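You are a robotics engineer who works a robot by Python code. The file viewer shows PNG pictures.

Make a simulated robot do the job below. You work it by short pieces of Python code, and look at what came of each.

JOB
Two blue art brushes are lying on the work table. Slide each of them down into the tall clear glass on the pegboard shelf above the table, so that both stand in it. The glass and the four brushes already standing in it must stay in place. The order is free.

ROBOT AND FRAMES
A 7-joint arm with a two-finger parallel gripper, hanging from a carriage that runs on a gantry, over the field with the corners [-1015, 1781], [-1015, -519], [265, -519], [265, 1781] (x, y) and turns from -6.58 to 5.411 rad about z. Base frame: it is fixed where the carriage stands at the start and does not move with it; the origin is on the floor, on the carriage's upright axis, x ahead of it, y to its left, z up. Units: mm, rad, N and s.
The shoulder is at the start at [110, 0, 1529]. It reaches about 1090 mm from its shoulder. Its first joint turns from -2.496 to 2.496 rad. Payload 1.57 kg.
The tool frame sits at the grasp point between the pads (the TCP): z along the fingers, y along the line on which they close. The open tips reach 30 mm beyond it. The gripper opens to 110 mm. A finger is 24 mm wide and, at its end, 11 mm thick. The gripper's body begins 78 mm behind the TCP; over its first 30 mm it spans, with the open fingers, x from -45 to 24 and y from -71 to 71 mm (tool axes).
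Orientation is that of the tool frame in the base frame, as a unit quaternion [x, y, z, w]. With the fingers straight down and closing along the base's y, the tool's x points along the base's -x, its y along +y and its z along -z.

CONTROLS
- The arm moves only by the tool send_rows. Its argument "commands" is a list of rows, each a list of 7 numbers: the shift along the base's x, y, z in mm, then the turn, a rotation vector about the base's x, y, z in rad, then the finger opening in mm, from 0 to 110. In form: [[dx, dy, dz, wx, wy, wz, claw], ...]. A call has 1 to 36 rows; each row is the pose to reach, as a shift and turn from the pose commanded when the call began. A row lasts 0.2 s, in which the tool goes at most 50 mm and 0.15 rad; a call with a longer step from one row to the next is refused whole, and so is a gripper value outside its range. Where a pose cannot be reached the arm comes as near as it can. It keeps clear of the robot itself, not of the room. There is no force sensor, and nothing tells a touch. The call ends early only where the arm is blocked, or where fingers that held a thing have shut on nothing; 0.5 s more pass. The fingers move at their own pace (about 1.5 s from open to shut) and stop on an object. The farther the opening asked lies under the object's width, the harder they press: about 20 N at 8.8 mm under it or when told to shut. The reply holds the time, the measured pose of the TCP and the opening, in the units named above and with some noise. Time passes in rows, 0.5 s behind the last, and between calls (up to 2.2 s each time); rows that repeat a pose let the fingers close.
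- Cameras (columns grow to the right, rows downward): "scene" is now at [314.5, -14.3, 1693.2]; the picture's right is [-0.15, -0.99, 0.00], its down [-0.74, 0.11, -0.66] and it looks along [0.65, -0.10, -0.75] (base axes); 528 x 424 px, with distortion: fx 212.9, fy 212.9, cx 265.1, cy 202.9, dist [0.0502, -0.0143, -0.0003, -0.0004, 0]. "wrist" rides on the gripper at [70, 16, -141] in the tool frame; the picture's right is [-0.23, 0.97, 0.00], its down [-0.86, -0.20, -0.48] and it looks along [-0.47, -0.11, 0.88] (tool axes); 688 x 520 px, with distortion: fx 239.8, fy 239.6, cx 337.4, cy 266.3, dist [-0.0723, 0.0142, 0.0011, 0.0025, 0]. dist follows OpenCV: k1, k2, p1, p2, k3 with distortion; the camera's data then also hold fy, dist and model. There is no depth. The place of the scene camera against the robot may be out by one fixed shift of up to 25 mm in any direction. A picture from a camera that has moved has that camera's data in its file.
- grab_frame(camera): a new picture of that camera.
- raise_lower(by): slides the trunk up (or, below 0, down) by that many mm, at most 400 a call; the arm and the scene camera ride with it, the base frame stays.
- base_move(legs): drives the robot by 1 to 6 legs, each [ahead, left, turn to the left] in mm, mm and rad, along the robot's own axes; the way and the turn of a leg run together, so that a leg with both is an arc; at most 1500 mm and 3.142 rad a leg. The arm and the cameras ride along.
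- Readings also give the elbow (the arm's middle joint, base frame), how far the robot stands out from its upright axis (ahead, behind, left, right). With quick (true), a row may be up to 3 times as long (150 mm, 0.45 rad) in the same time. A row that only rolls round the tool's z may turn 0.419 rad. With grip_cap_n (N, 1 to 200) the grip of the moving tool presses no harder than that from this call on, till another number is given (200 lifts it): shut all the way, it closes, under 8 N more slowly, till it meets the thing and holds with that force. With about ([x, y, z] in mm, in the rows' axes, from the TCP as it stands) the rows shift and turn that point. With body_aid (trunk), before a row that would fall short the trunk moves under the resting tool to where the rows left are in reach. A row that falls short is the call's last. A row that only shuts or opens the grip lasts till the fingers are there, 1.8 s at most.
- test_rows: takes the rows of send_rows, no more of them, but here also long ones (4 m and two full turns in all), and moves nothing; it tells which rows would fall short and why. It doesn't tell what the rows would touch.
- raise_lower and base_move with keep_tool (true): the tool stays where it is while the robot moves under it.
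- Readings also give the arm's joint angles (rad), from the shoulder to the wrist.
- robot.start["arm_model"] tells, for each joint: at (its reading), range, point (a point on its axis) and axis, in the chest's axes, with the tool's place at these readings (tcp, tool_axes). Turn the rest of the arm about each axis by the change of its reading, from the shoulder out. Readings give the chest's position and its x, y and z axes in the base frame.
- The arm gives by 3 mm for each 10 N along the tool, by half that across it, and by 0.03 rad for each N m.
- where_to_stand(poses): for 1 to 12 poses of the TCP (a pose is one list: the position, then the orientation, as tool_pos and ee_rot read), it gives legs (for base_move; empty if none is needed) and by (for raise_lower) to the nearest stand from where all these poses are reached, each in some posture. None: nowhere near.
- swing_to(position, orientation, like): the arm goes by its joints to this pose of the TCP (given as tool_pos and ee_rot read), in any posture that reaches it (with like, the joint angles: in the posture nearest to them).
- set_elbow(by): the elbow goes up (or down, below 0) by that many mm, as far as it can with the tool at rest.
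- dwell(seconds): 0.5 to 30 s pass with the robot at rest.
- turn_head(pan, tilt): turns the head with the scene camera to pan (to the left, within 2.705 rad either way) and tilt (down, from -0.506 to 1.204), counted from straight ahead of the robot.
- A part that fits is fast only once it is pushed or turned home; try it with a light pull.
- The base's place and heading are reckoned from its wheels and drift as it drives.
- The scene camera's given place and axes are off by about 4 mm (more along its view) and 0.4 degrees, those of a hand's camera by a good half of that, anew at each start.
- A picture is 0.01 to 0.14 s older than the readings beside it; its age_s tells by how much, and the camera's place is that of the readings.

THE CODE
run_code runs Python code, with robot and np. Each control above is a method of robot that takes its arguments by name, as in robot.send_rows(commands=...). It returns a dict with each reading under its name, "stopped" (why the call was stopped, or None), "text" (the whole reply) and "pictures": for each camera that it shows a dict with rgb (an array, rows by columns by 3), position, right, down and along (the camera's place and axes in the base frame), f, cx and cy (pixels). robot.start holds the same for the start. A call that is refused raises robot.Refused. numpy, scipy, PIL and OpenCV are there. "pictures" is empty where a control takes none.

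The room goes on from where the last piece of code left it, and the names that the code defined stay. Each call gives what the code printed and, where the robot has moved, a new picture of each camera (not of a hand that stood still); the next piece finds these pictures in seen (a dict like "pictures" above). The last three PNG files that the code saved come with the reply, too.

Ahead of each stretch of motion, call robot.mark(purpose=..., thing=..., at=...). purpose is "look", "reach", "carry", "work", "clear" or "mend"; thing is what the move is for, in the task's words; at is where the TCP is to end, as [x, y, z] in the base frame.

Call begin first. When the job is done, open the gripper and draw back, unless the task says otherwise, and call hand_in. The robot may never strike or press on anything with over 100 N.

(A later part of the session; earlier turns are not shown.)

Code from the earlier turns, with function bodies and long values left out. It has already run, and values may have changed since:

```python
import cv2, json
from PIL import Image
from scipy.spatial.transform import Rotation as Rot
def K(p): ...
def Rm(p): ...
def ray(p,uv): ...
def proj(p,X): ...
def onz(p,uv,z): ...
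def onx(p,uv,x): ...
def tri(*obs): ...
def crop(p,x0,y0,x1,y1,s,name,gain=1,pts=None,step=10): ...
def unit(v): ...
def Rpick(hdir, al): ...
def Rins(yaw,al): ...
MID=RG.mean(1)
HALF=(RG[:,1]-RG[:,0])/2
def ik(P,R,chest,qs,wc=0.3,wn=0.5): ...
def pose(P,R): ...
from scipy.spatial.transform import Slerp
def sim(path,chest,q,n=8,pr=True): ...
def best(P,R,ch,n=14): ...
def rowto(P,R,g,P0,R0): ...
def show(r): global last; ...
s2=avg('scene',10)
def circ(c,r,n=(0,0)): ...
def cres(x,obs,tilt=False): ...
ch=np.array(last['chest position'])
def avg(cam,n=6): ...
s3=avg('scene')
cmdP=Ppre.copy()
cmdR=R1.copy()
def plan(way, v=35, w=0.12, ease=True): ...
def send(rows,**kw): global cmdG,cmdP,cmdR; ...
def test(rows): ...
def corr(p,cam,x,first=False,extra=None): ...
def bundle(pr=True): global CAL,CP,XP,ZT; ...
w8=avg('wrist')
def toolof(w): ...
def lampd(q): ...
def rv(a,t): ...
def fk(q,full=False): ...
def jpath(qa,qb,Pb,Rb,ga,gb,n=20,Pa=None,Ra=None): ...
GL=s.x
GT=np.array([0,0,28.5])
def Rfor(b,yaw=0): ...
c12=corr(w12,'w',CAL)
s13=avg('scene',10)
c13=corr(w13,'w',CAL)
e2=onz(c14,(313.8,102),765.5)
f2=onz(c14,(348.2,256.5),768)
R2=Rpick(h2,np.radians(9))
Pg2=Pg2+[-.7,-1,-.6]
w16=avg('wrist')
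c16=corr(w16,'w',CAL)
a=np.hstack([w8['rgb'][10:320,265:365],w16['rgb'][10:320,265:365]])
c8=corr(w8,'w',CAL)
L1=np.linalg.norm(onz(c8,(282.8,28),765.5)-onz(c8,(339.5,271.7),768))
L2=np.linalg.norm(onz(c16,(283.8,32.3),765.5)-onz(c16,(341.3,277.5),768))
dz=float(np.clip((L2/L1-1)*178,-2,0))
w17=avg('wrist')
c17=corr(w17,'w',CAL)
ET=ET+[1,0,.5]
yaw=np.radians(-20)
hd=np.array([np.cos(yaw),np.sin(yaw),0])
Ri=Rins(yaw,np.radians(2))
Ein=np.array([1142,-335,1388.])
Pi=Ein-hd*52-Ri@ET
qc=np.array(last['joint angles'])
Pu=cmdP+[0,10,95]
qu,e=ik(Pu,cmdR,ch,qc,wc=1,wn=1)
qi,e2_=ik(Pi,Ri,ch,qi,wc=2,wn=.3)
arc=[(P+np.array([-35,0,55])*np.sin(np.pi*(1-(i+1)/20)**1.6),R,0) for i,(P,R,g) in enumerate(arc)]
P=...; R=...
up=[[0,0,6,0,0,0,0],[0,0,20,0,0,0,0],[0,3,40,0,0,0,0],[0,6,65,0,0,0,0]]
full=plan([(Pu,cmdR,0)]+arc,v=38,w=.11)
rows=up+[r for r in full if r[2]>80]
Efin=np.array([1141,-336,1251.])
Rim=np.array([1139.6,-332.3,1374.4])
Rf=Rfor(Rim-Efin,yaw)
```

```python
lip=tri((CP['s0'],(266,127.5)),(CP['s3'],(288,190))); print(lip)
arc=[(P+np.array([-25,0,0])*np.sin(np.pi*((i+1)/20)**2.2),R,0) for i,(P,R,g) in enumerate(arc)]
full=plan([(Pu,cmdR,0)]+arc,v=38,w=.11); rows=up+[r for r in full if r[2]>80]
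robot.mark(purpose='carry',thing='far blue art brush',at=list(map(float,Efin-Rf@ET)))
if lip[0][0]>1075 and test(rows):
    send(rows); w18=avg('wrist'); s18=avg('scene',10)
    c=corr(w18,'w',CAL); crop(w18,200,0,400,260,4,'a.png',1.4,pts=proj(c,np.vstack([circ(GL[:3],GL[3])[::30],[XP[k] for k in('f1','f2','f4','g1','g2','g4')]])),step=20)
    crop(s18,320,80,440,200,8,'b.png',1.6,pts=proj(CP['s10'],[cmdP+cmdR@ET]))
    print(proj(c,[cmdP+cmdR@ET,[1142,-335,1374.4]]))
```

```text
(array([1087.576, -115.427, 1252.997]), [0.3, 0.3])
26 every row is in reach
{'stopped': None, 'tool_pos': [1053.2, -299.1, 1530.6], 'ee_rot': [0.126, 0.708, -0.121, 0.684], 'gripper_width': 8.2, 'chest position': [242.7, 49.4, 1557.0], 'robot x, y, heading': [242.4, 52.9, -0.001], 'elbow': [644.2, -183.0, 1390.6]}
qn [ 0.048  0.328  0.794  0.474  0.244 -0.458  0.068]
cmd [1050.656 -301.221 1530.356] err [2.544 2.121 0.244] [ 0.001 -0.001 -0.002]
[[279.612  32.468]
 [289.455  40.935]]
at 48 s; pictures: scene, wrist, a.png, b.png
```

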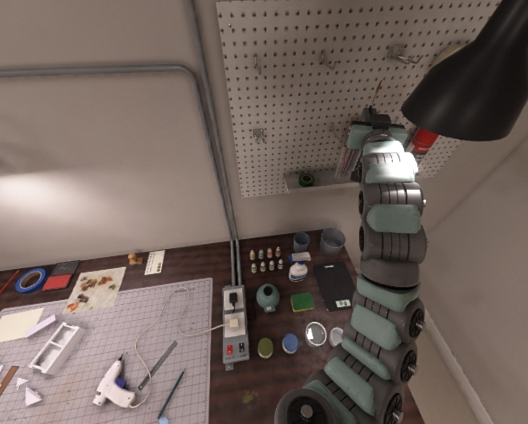

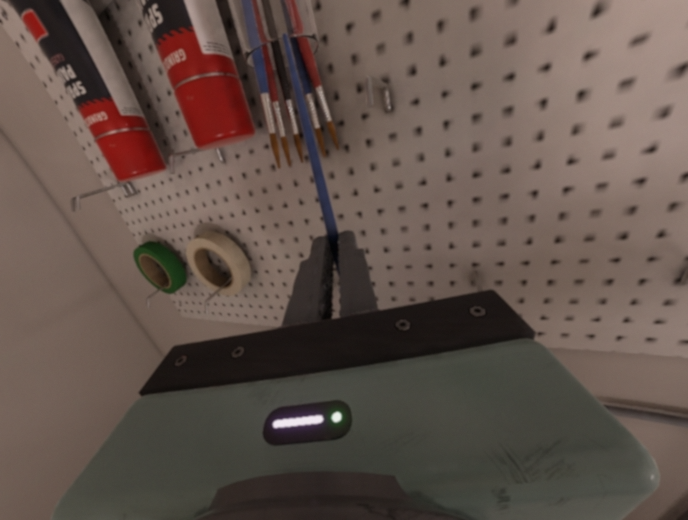

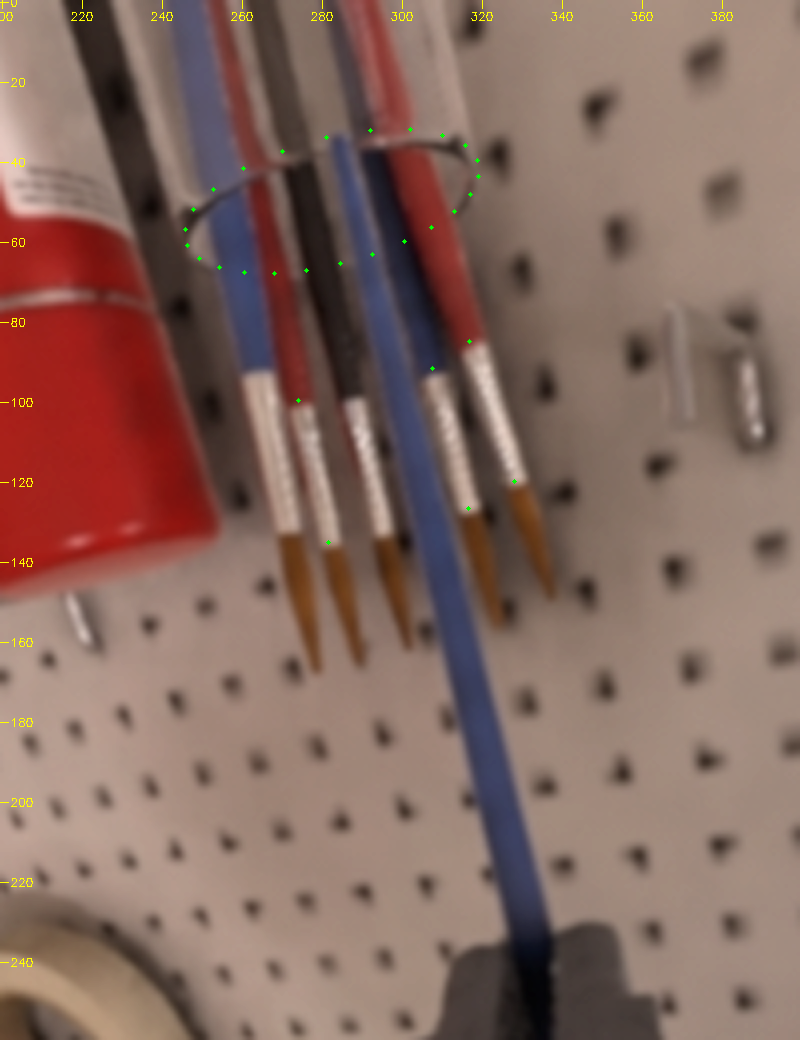

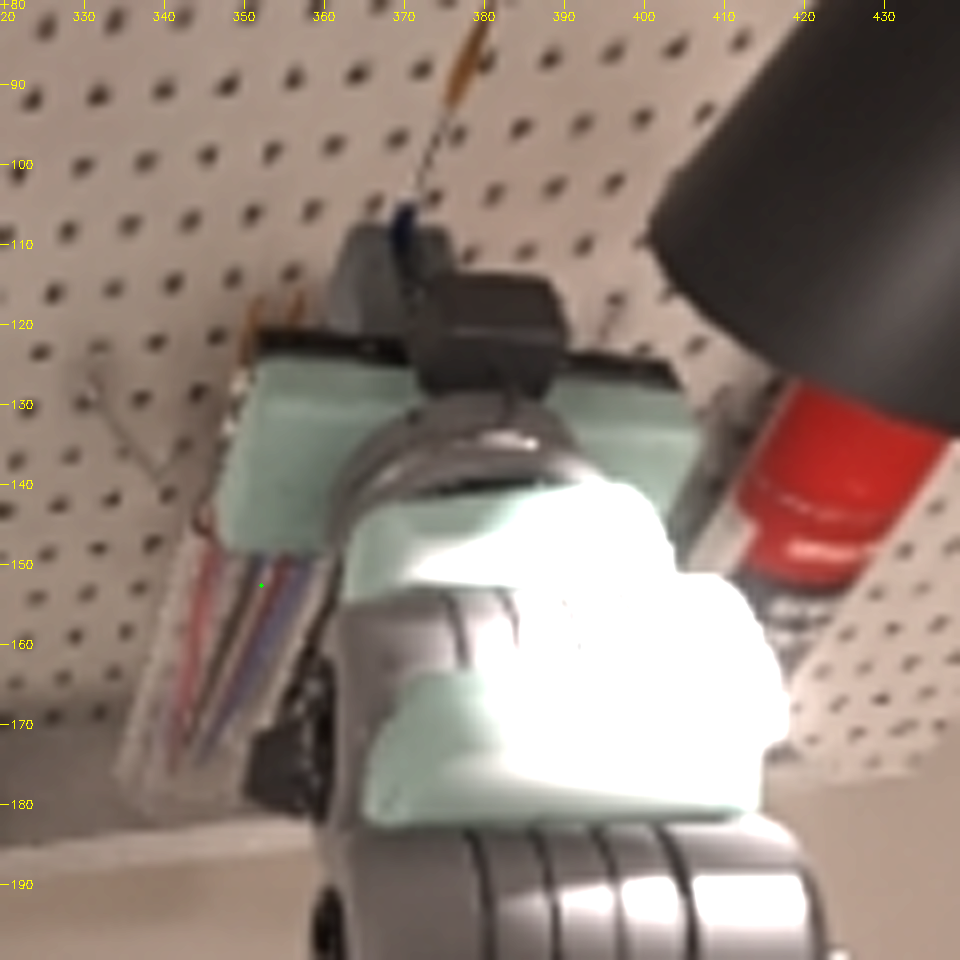

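```python
P,R=toolof(w18); off=(P+R@ET)-(cmdP+cmdR@ET); print(off); off=off*.7
Rh=Slerp([0,1],Rot.from_matrix([cmdR,Rf]))(.3).as_matrix()
rows=plan([(np.array([1141,-336,1387])-off-cmdR@ET,cmdR,0),(np.array([1142.5,-336.5,1362])-off-Rh@ET,Rh,0)],v=12)
if test(rows+[rowto(Efin-Rf@ET,Rf,0,cmdP,cmdR)]):
    send(rows); w19=avg('wrist'); s19=avg('scene',6)
    c=corr(w19,'w',CAL); crop(w19,210,0,380,180,5,'a.png',1.5,pts=proj(c,np.vstack([circ(GL[:3],GL[3])[::30],[XP[k] for k in('f1','f2','f4','g1','g2','g4')]])),step=20)
    P,R=toolof(w19); print(P+R@ET,(P+R@ET)-(cmdP+cmdR@ET),proj(c,P+R@ET))
```

```text
[ 1.853  1.441 -0.766]
9 every row is in reach
{'stopped': None, 'tool_pos': [1103.4, -322.8, 1506.0], 'ee_rot': [0.125, 0.718, -0.121, 0.674], 'gripper_width': 8.2, 'chest position': [242.6, 49.3, 1556.9], 'robot x, y, heading': [242.4, 52.8, -0.001], 'elbow': [689.7, -162.6, 1389.9]}
qn [ 0.026  0.411  0.675  0.292  0.229 -0.4   -0.017]
cmd [1102.988 -322.104 1506.16 ] err [ 0.412 -0.696 -0.16 ] [ 0.    -0.002 -0.   ]
[1141.185 -339.361 1360.398] [-0.018 -1.852 -2.138] [[282.78   30.885]]
at 50 s; pictures: scene, wrist, a.png
```

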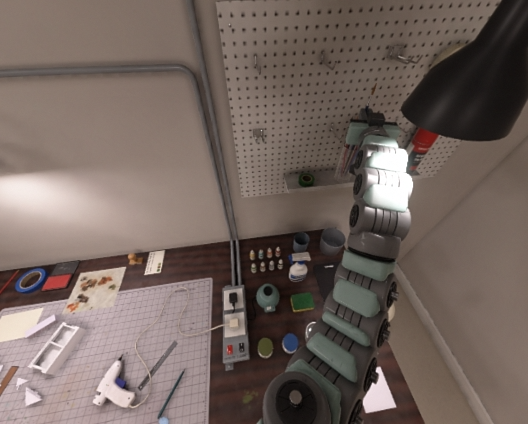

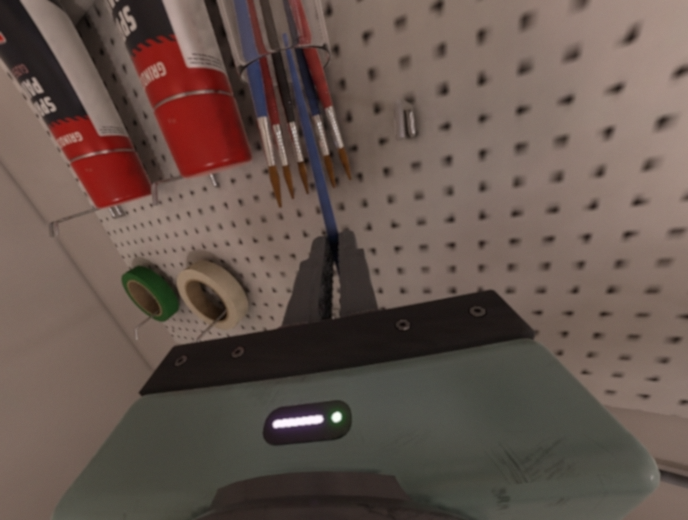

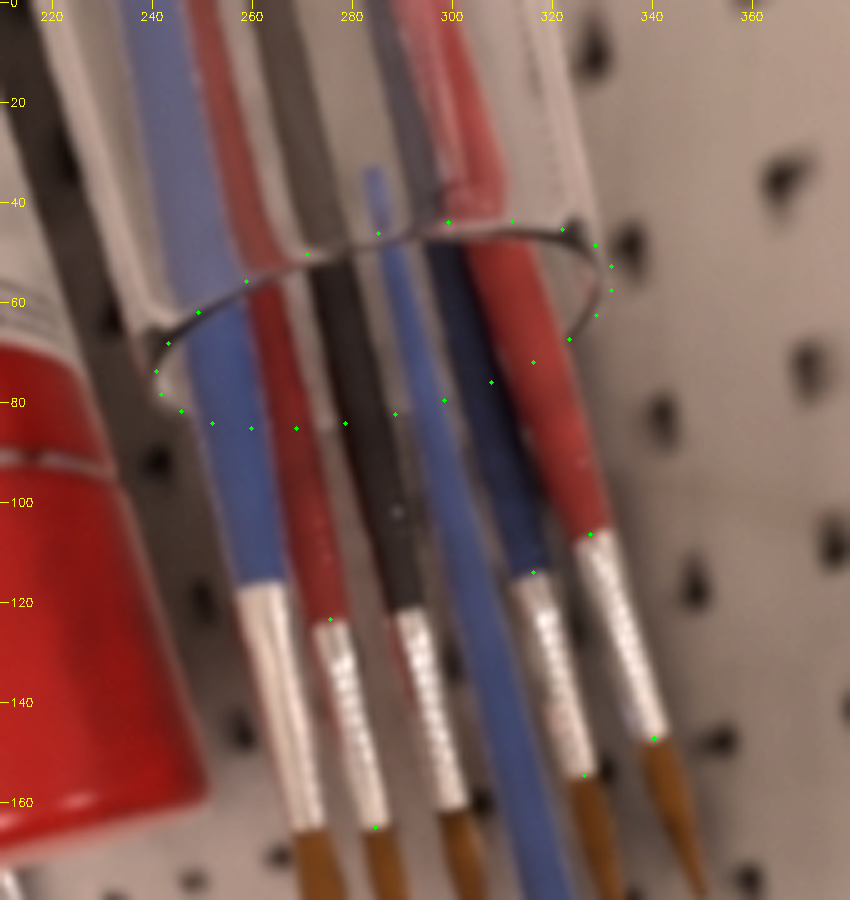

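```python
c18=corr(w18,'w',CAL);c19=corr(w19,'w',CAL)
bf=tri((c13,(343.3,241.3)),(c19,(262,116.5)),(CP['s10'],(361.8,141.8))); bg=tri((c19,(271.3,165.2)),(c18,(271.8,133)),(c13,(350,273)),(CP['s10'],(366.8,133.6))); print(bf,bg)
B=np.linspace(bf[0]-(bg[0]-bf[0]),bf[0]+2*(bg[0]-bf[0]),30)
Efin=np.array([1141,-336,1252.])
way=[(np.array([1141.5,-335.5,1325])-Rf@ET,Rf,0),(Efin+[0,0,12]-Rf@ET,Rf,0),(Efin-Rf@ET,Rf,0)]
mn=99
for P,R,g in way:
    L=(B-P)@R; m=np.abs(L[:,0])<16
    if m.any(): mn=min(mn,np.abs(L[m,1]).min()); print(np.abs(L[m,1]).min(),L[m,2].mean())
if mn>24:
    send(plan(way,v=12)); w20=avg('wrist'); s20=avg('scene',6)
    c=corr(w20,'w',CAL); crop(w20,200,0,420,320,3,'a.png',1.6,pts=proj(c,circ(GL[:3],GL[3])[::30]),step=20)
    crop(w20,220,0,330,90,9,'b.png',1.8)
    P,R=toolof(w20); print(P+R@ET,P+R@GT)
```

```text
(array([1125.493, -360.62 , 1403.676]), [1.1, 0.4, 1.5]) (array([1120.383, -362.126, 1435.77 ]), [1.6, 0.9, 2.6, 0.6])
37.28349244468173 18.354262927458272
30.382299279185457 25.06087390157678
29.443009713912673 26.106195416180107
{'stopped': None, 'tool_pos': [1114.2, -321.9, 1395.8], 'ee_rot': [0.124, 0.742, -0.12, 0.648], 'gripper_width': 8.2, 'chest position': [242.6, 49.3, 1556.9], 'robot x, y, heading': [242.4, 52.8, -0.001], 'elbow': [683.1, -152.4, 1336.8]}
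qn [ 0.028  0.334  0.614  0.241  0.223 -0.331 -0.032]
cmd [1112.869 -321.994 1398.076] err [ 1.331  0.094 -2.276] [ 0.003 -0.002  0.003]
[1141.432 -335.253 1248.978] [1139.376 -331.144 1391.273]
at 52 s; pictures: scene, wrist, a.png, b.png
```

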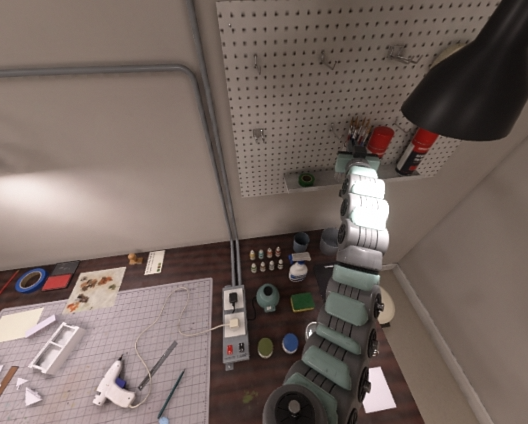

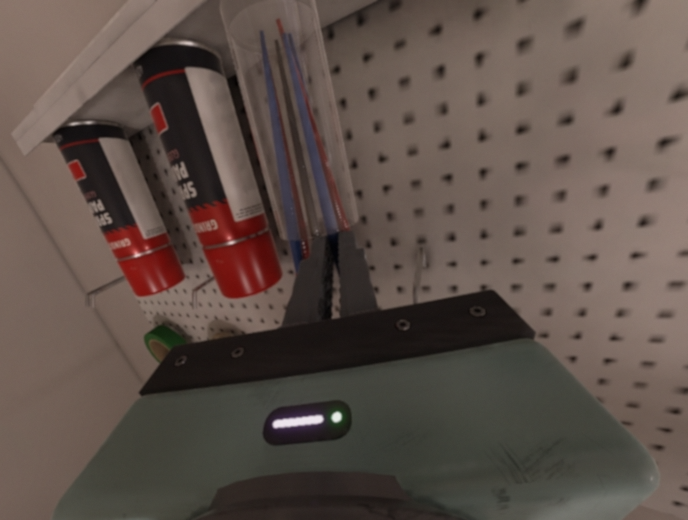

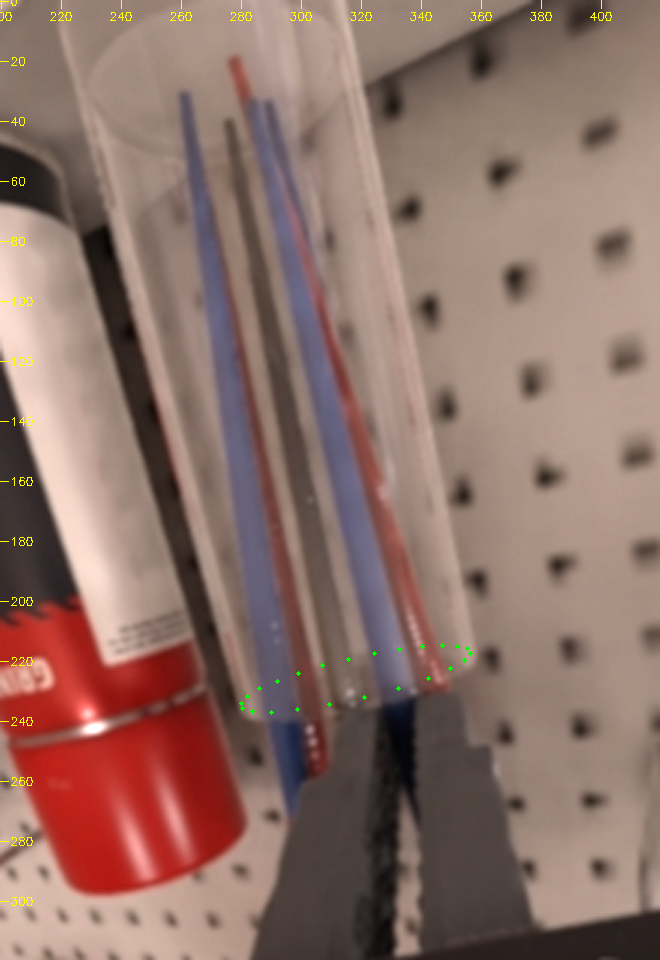

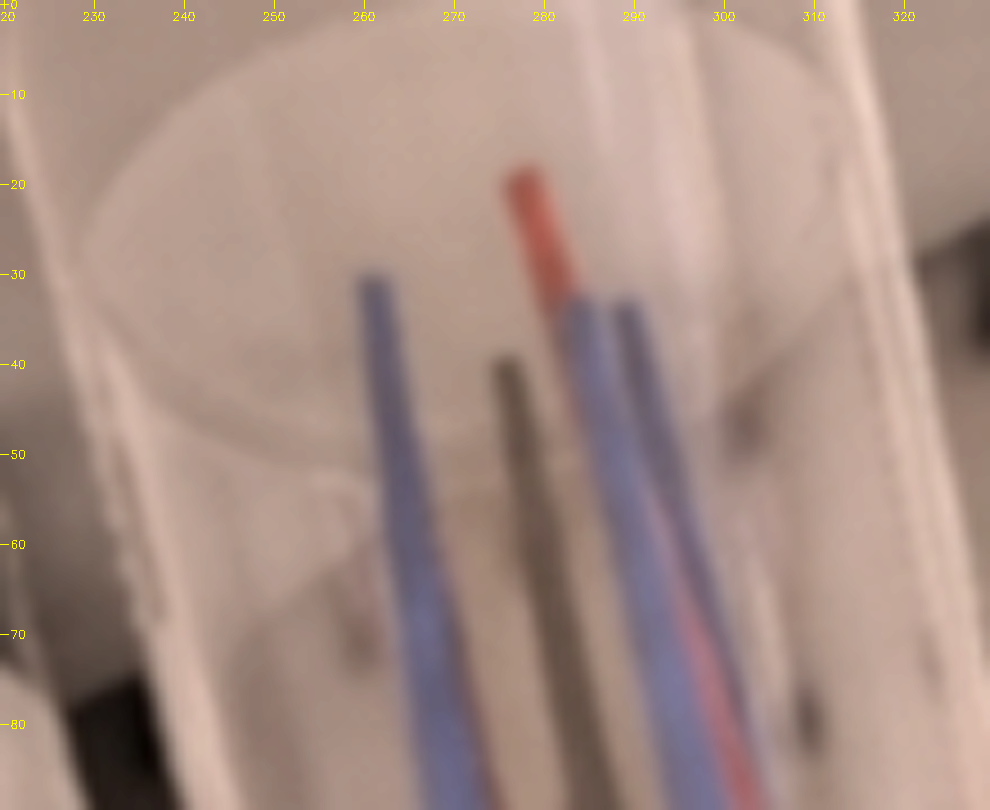

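```python
c20=corr(w20,'w',CAL); print(tri((c12,(302.5,5.5)),(c20,(277.3,18.5)),(c13,(317.8,61.3))))
robot.mark(purpose='clear',thing='far blue art brush',at=list(map(float,cmdP-hd*140+[0,0,-70])))
rows=[[0,0,0,0,0,0,17]]+[list(map(float,-hd*d+[0,0,z]))+[0,0,0,g] for d,z,g in((4,1,17),(16,2,17),(36,2,17),(62,0,17),(90,-12,50),(115,-34,80),(133,-58,110),(140,-70,110))]
if test(rows):
    send(rows); w21=avg('wrist'); s21=avg('scene',10)
    c=corr(w21,'w',CAL); crop(w21,250,130,430,330,5,'a.png',1.6,pts=proj(c,np.vstack([circ(GL[:3],GL[3])[::45],[XP[k] for k in('f1','f2','f4','g1','g2','g4')]])),step=20)
    a=np.hstack([s2['rgb'][105:190,328:388],s21['rgb'][105:190,328:388]]); Image.fromarray(np.clip(cv2.resize(a,None,fx=10,fy=10,interpolation=cv2.INTER_CUBIC)*1.7,0,255).astype(np.uint8)).save('b.png')
```

```text
(array([1145.238, -339.432, 1239.605]), [1.4, 0.5, 1.4])
9 every row is in reach
{'stopped': None, 'tool_pos': [982.4, -272.2, 1328.2], 'ee_rot': [0.124, 0.743, -0.122, 0.647], 'gripper_width': 109.6, 'chest position': [242.9, 50.0, 1560.7], 'robot x, y, heading': [242.4, 52.8, -0.001], 'elbow': [534.4, -175.4, 1270.6]}
qn [ 0.115 -0.001  0.745  0.648  0.173 -0.372  0.158]
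cmd [ 981.312 -274.112 1328.076] err [1.088 1.912 0.124] [0.    0.001 0.   ]
at 55 s; pictures: scene, wrist, a.png, b.png
```

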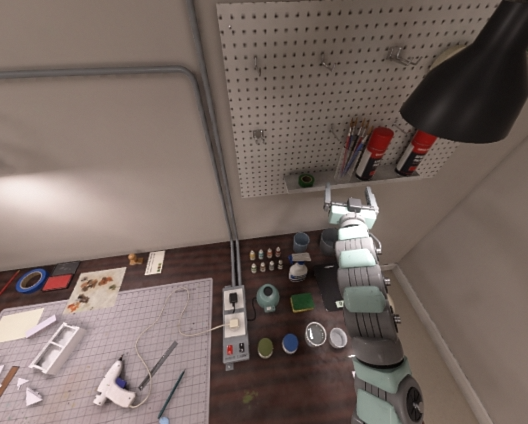

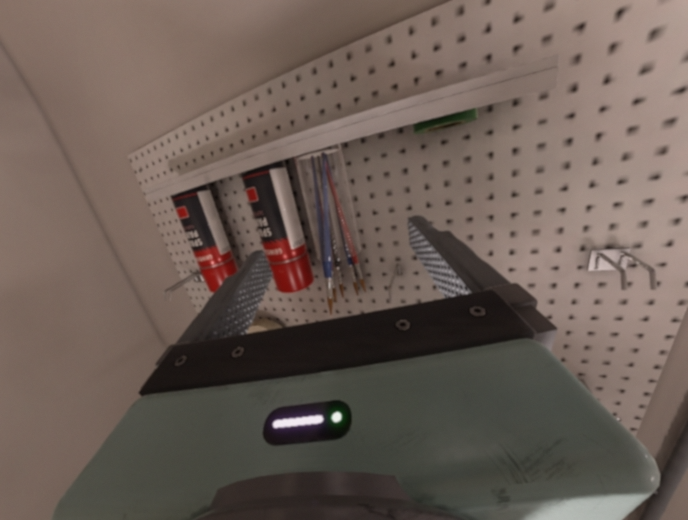

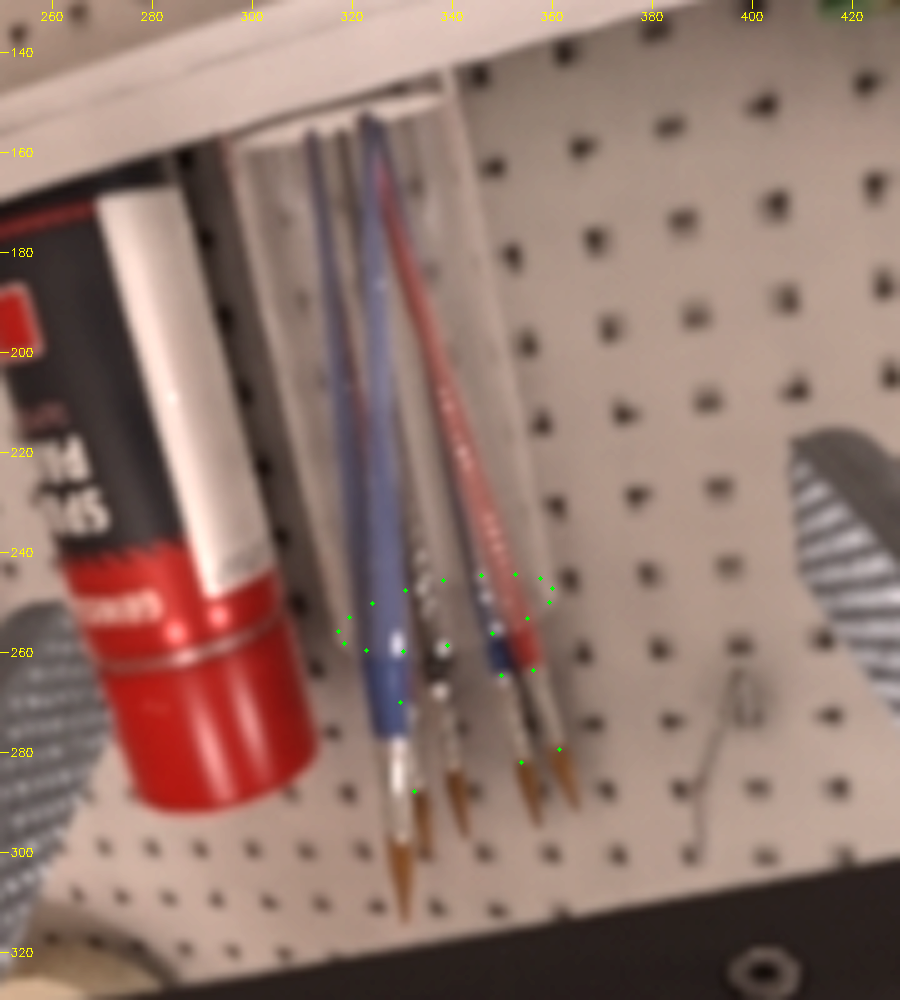

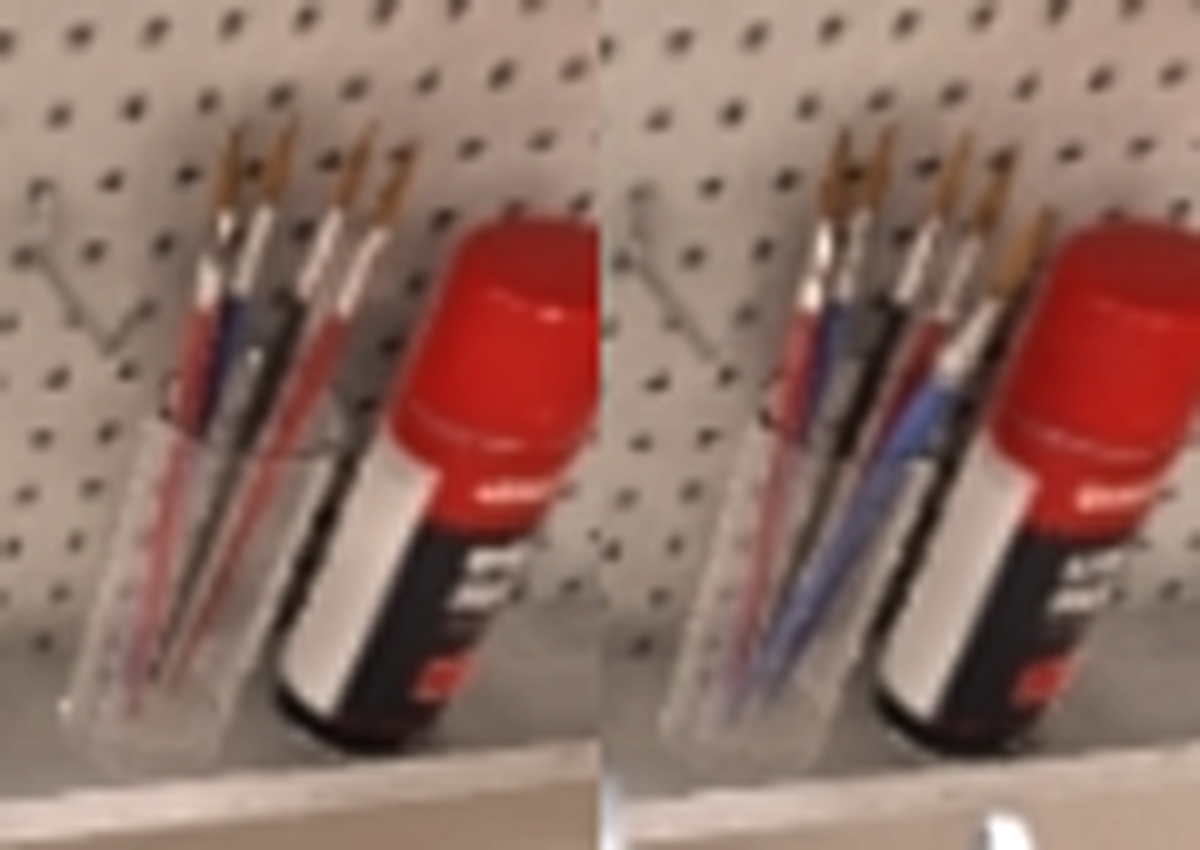

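```python
robot.dwell(seconds=2)
w22=avg('wrist',10); s22=avg('scene',10)
print(np.abs(w22['rgb'].astype(int)-w21['rgb'])[140:320,290:375].max())
a=np.hstack([w21['rgb'][145:325,290:375],w22['rgb'][145:325,290:375]]); Image.fromarray(np.clip(cv2.resize(a,None,fx=6,fy=6,interpolation=cv2.INTER_CUBIC)*1.6,0,255).astype(np.uint8)).save('a.png')
a=np.hstack([s3['rgb'][228:378,215:355],s22['rgb'][228:378,215:355]]); Image.fromarray(cv2.resize(a,None,fx=4.5,fy=4.5,interpolation=cv2.INTER_CUBIC)).save('b.png')
a=np.hstack([s13['rgb'][110:190,330:380],s22['rgb'][110:190,330:380]]); Image.fromarray(np.clip(cv2.resize(a,None,fx=12,fy=12,interpolation=cv2.INTER_CUBIC)*1.7,0,255).astype(np.uint8)).save('c.png')
```

```text
75
at 57 s; pictures: scene, wrist, a.png, b.png, c.png
```

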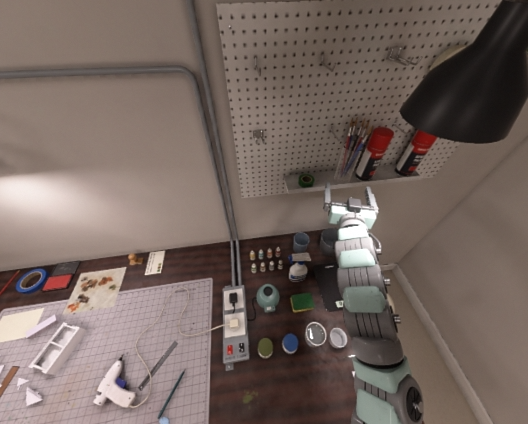

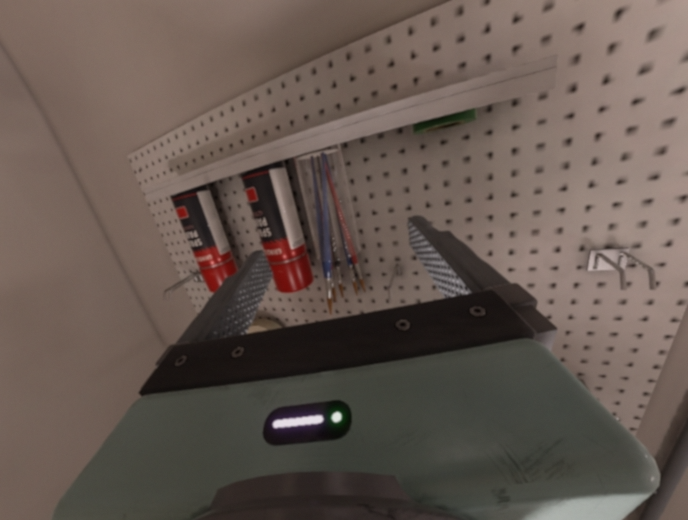

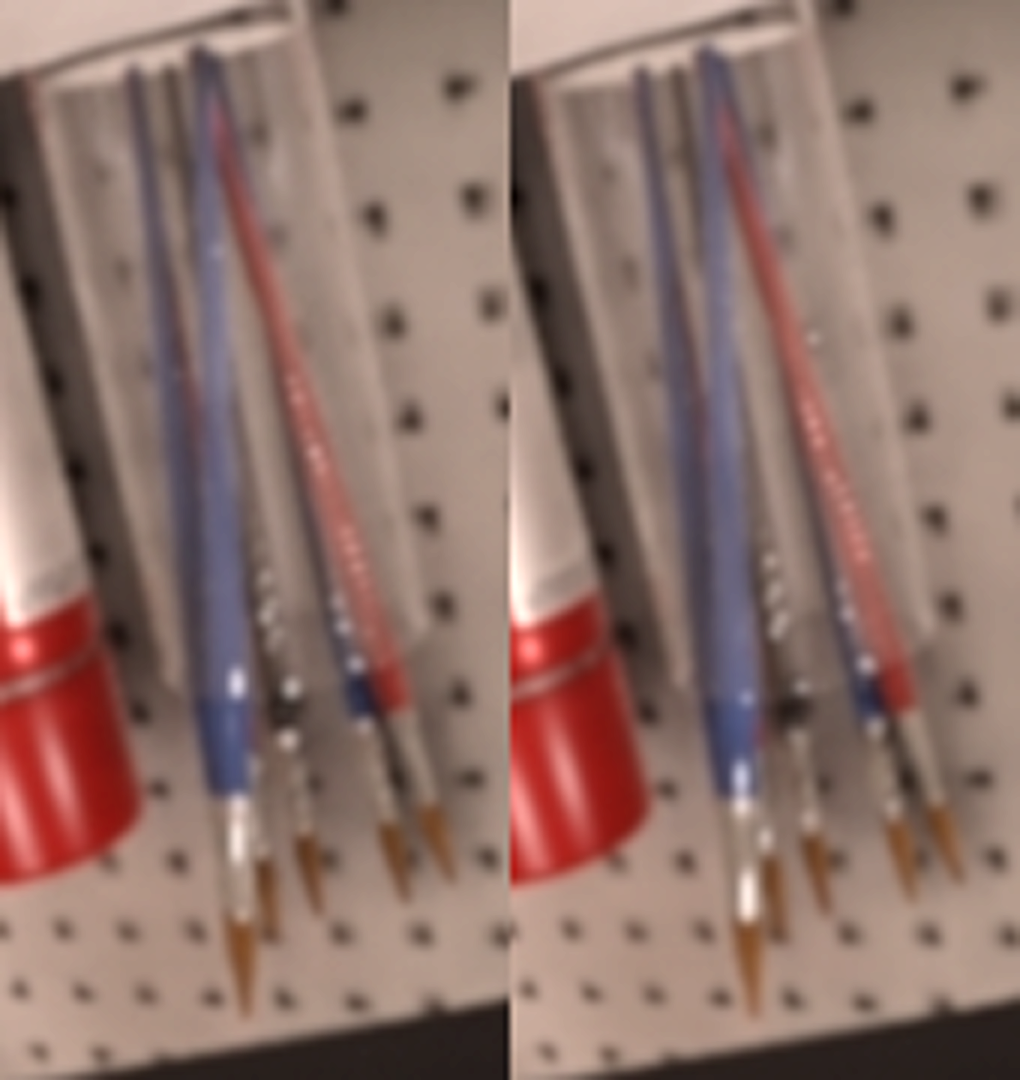

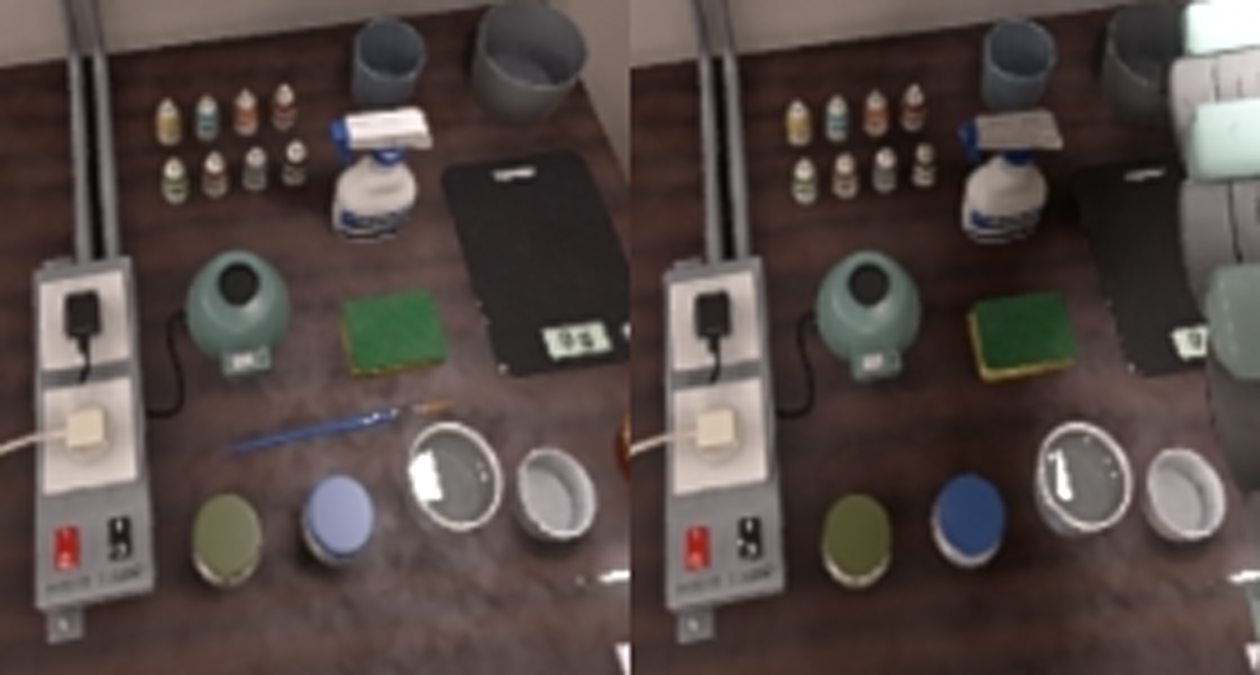

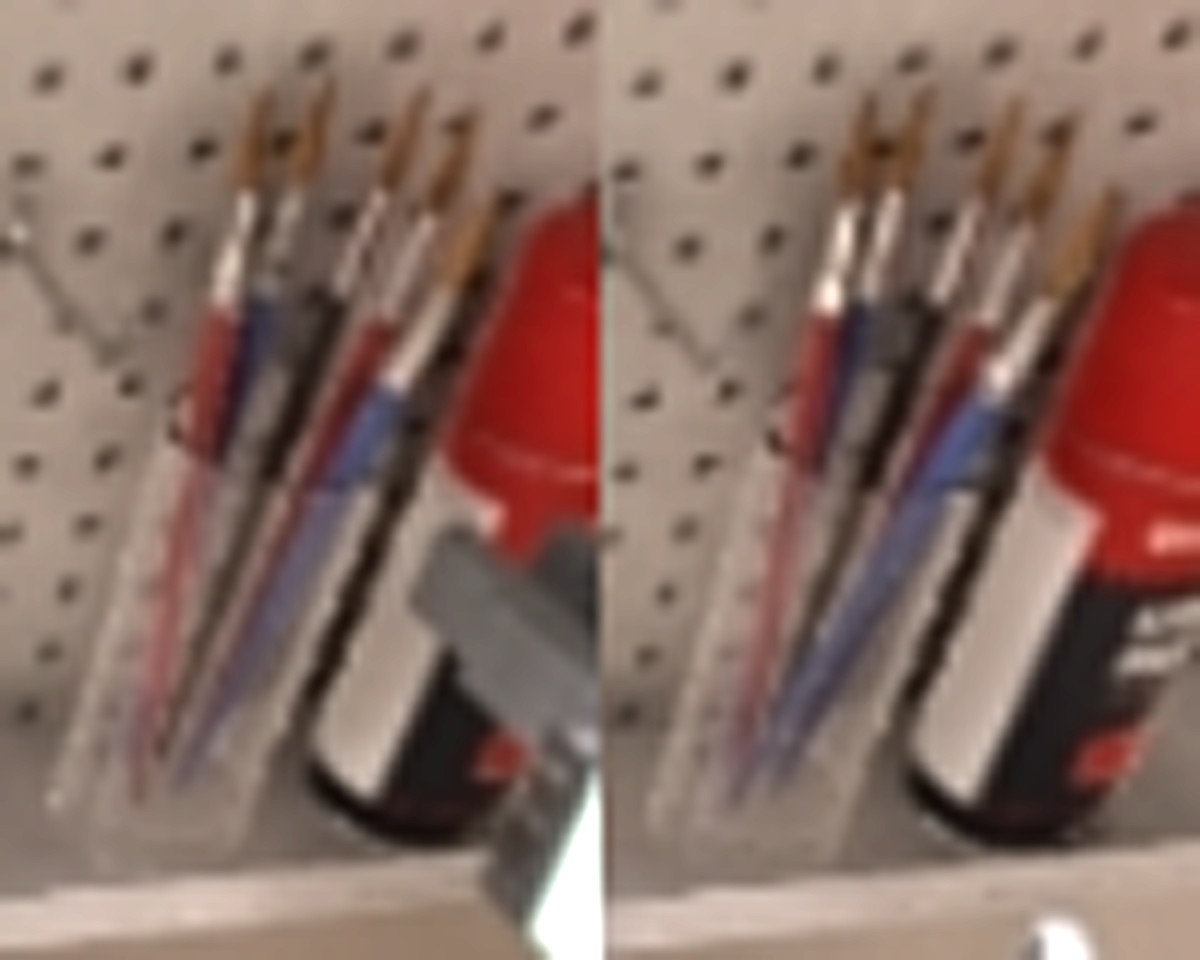

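Request:
hand_in()

```text
Handed in.
```

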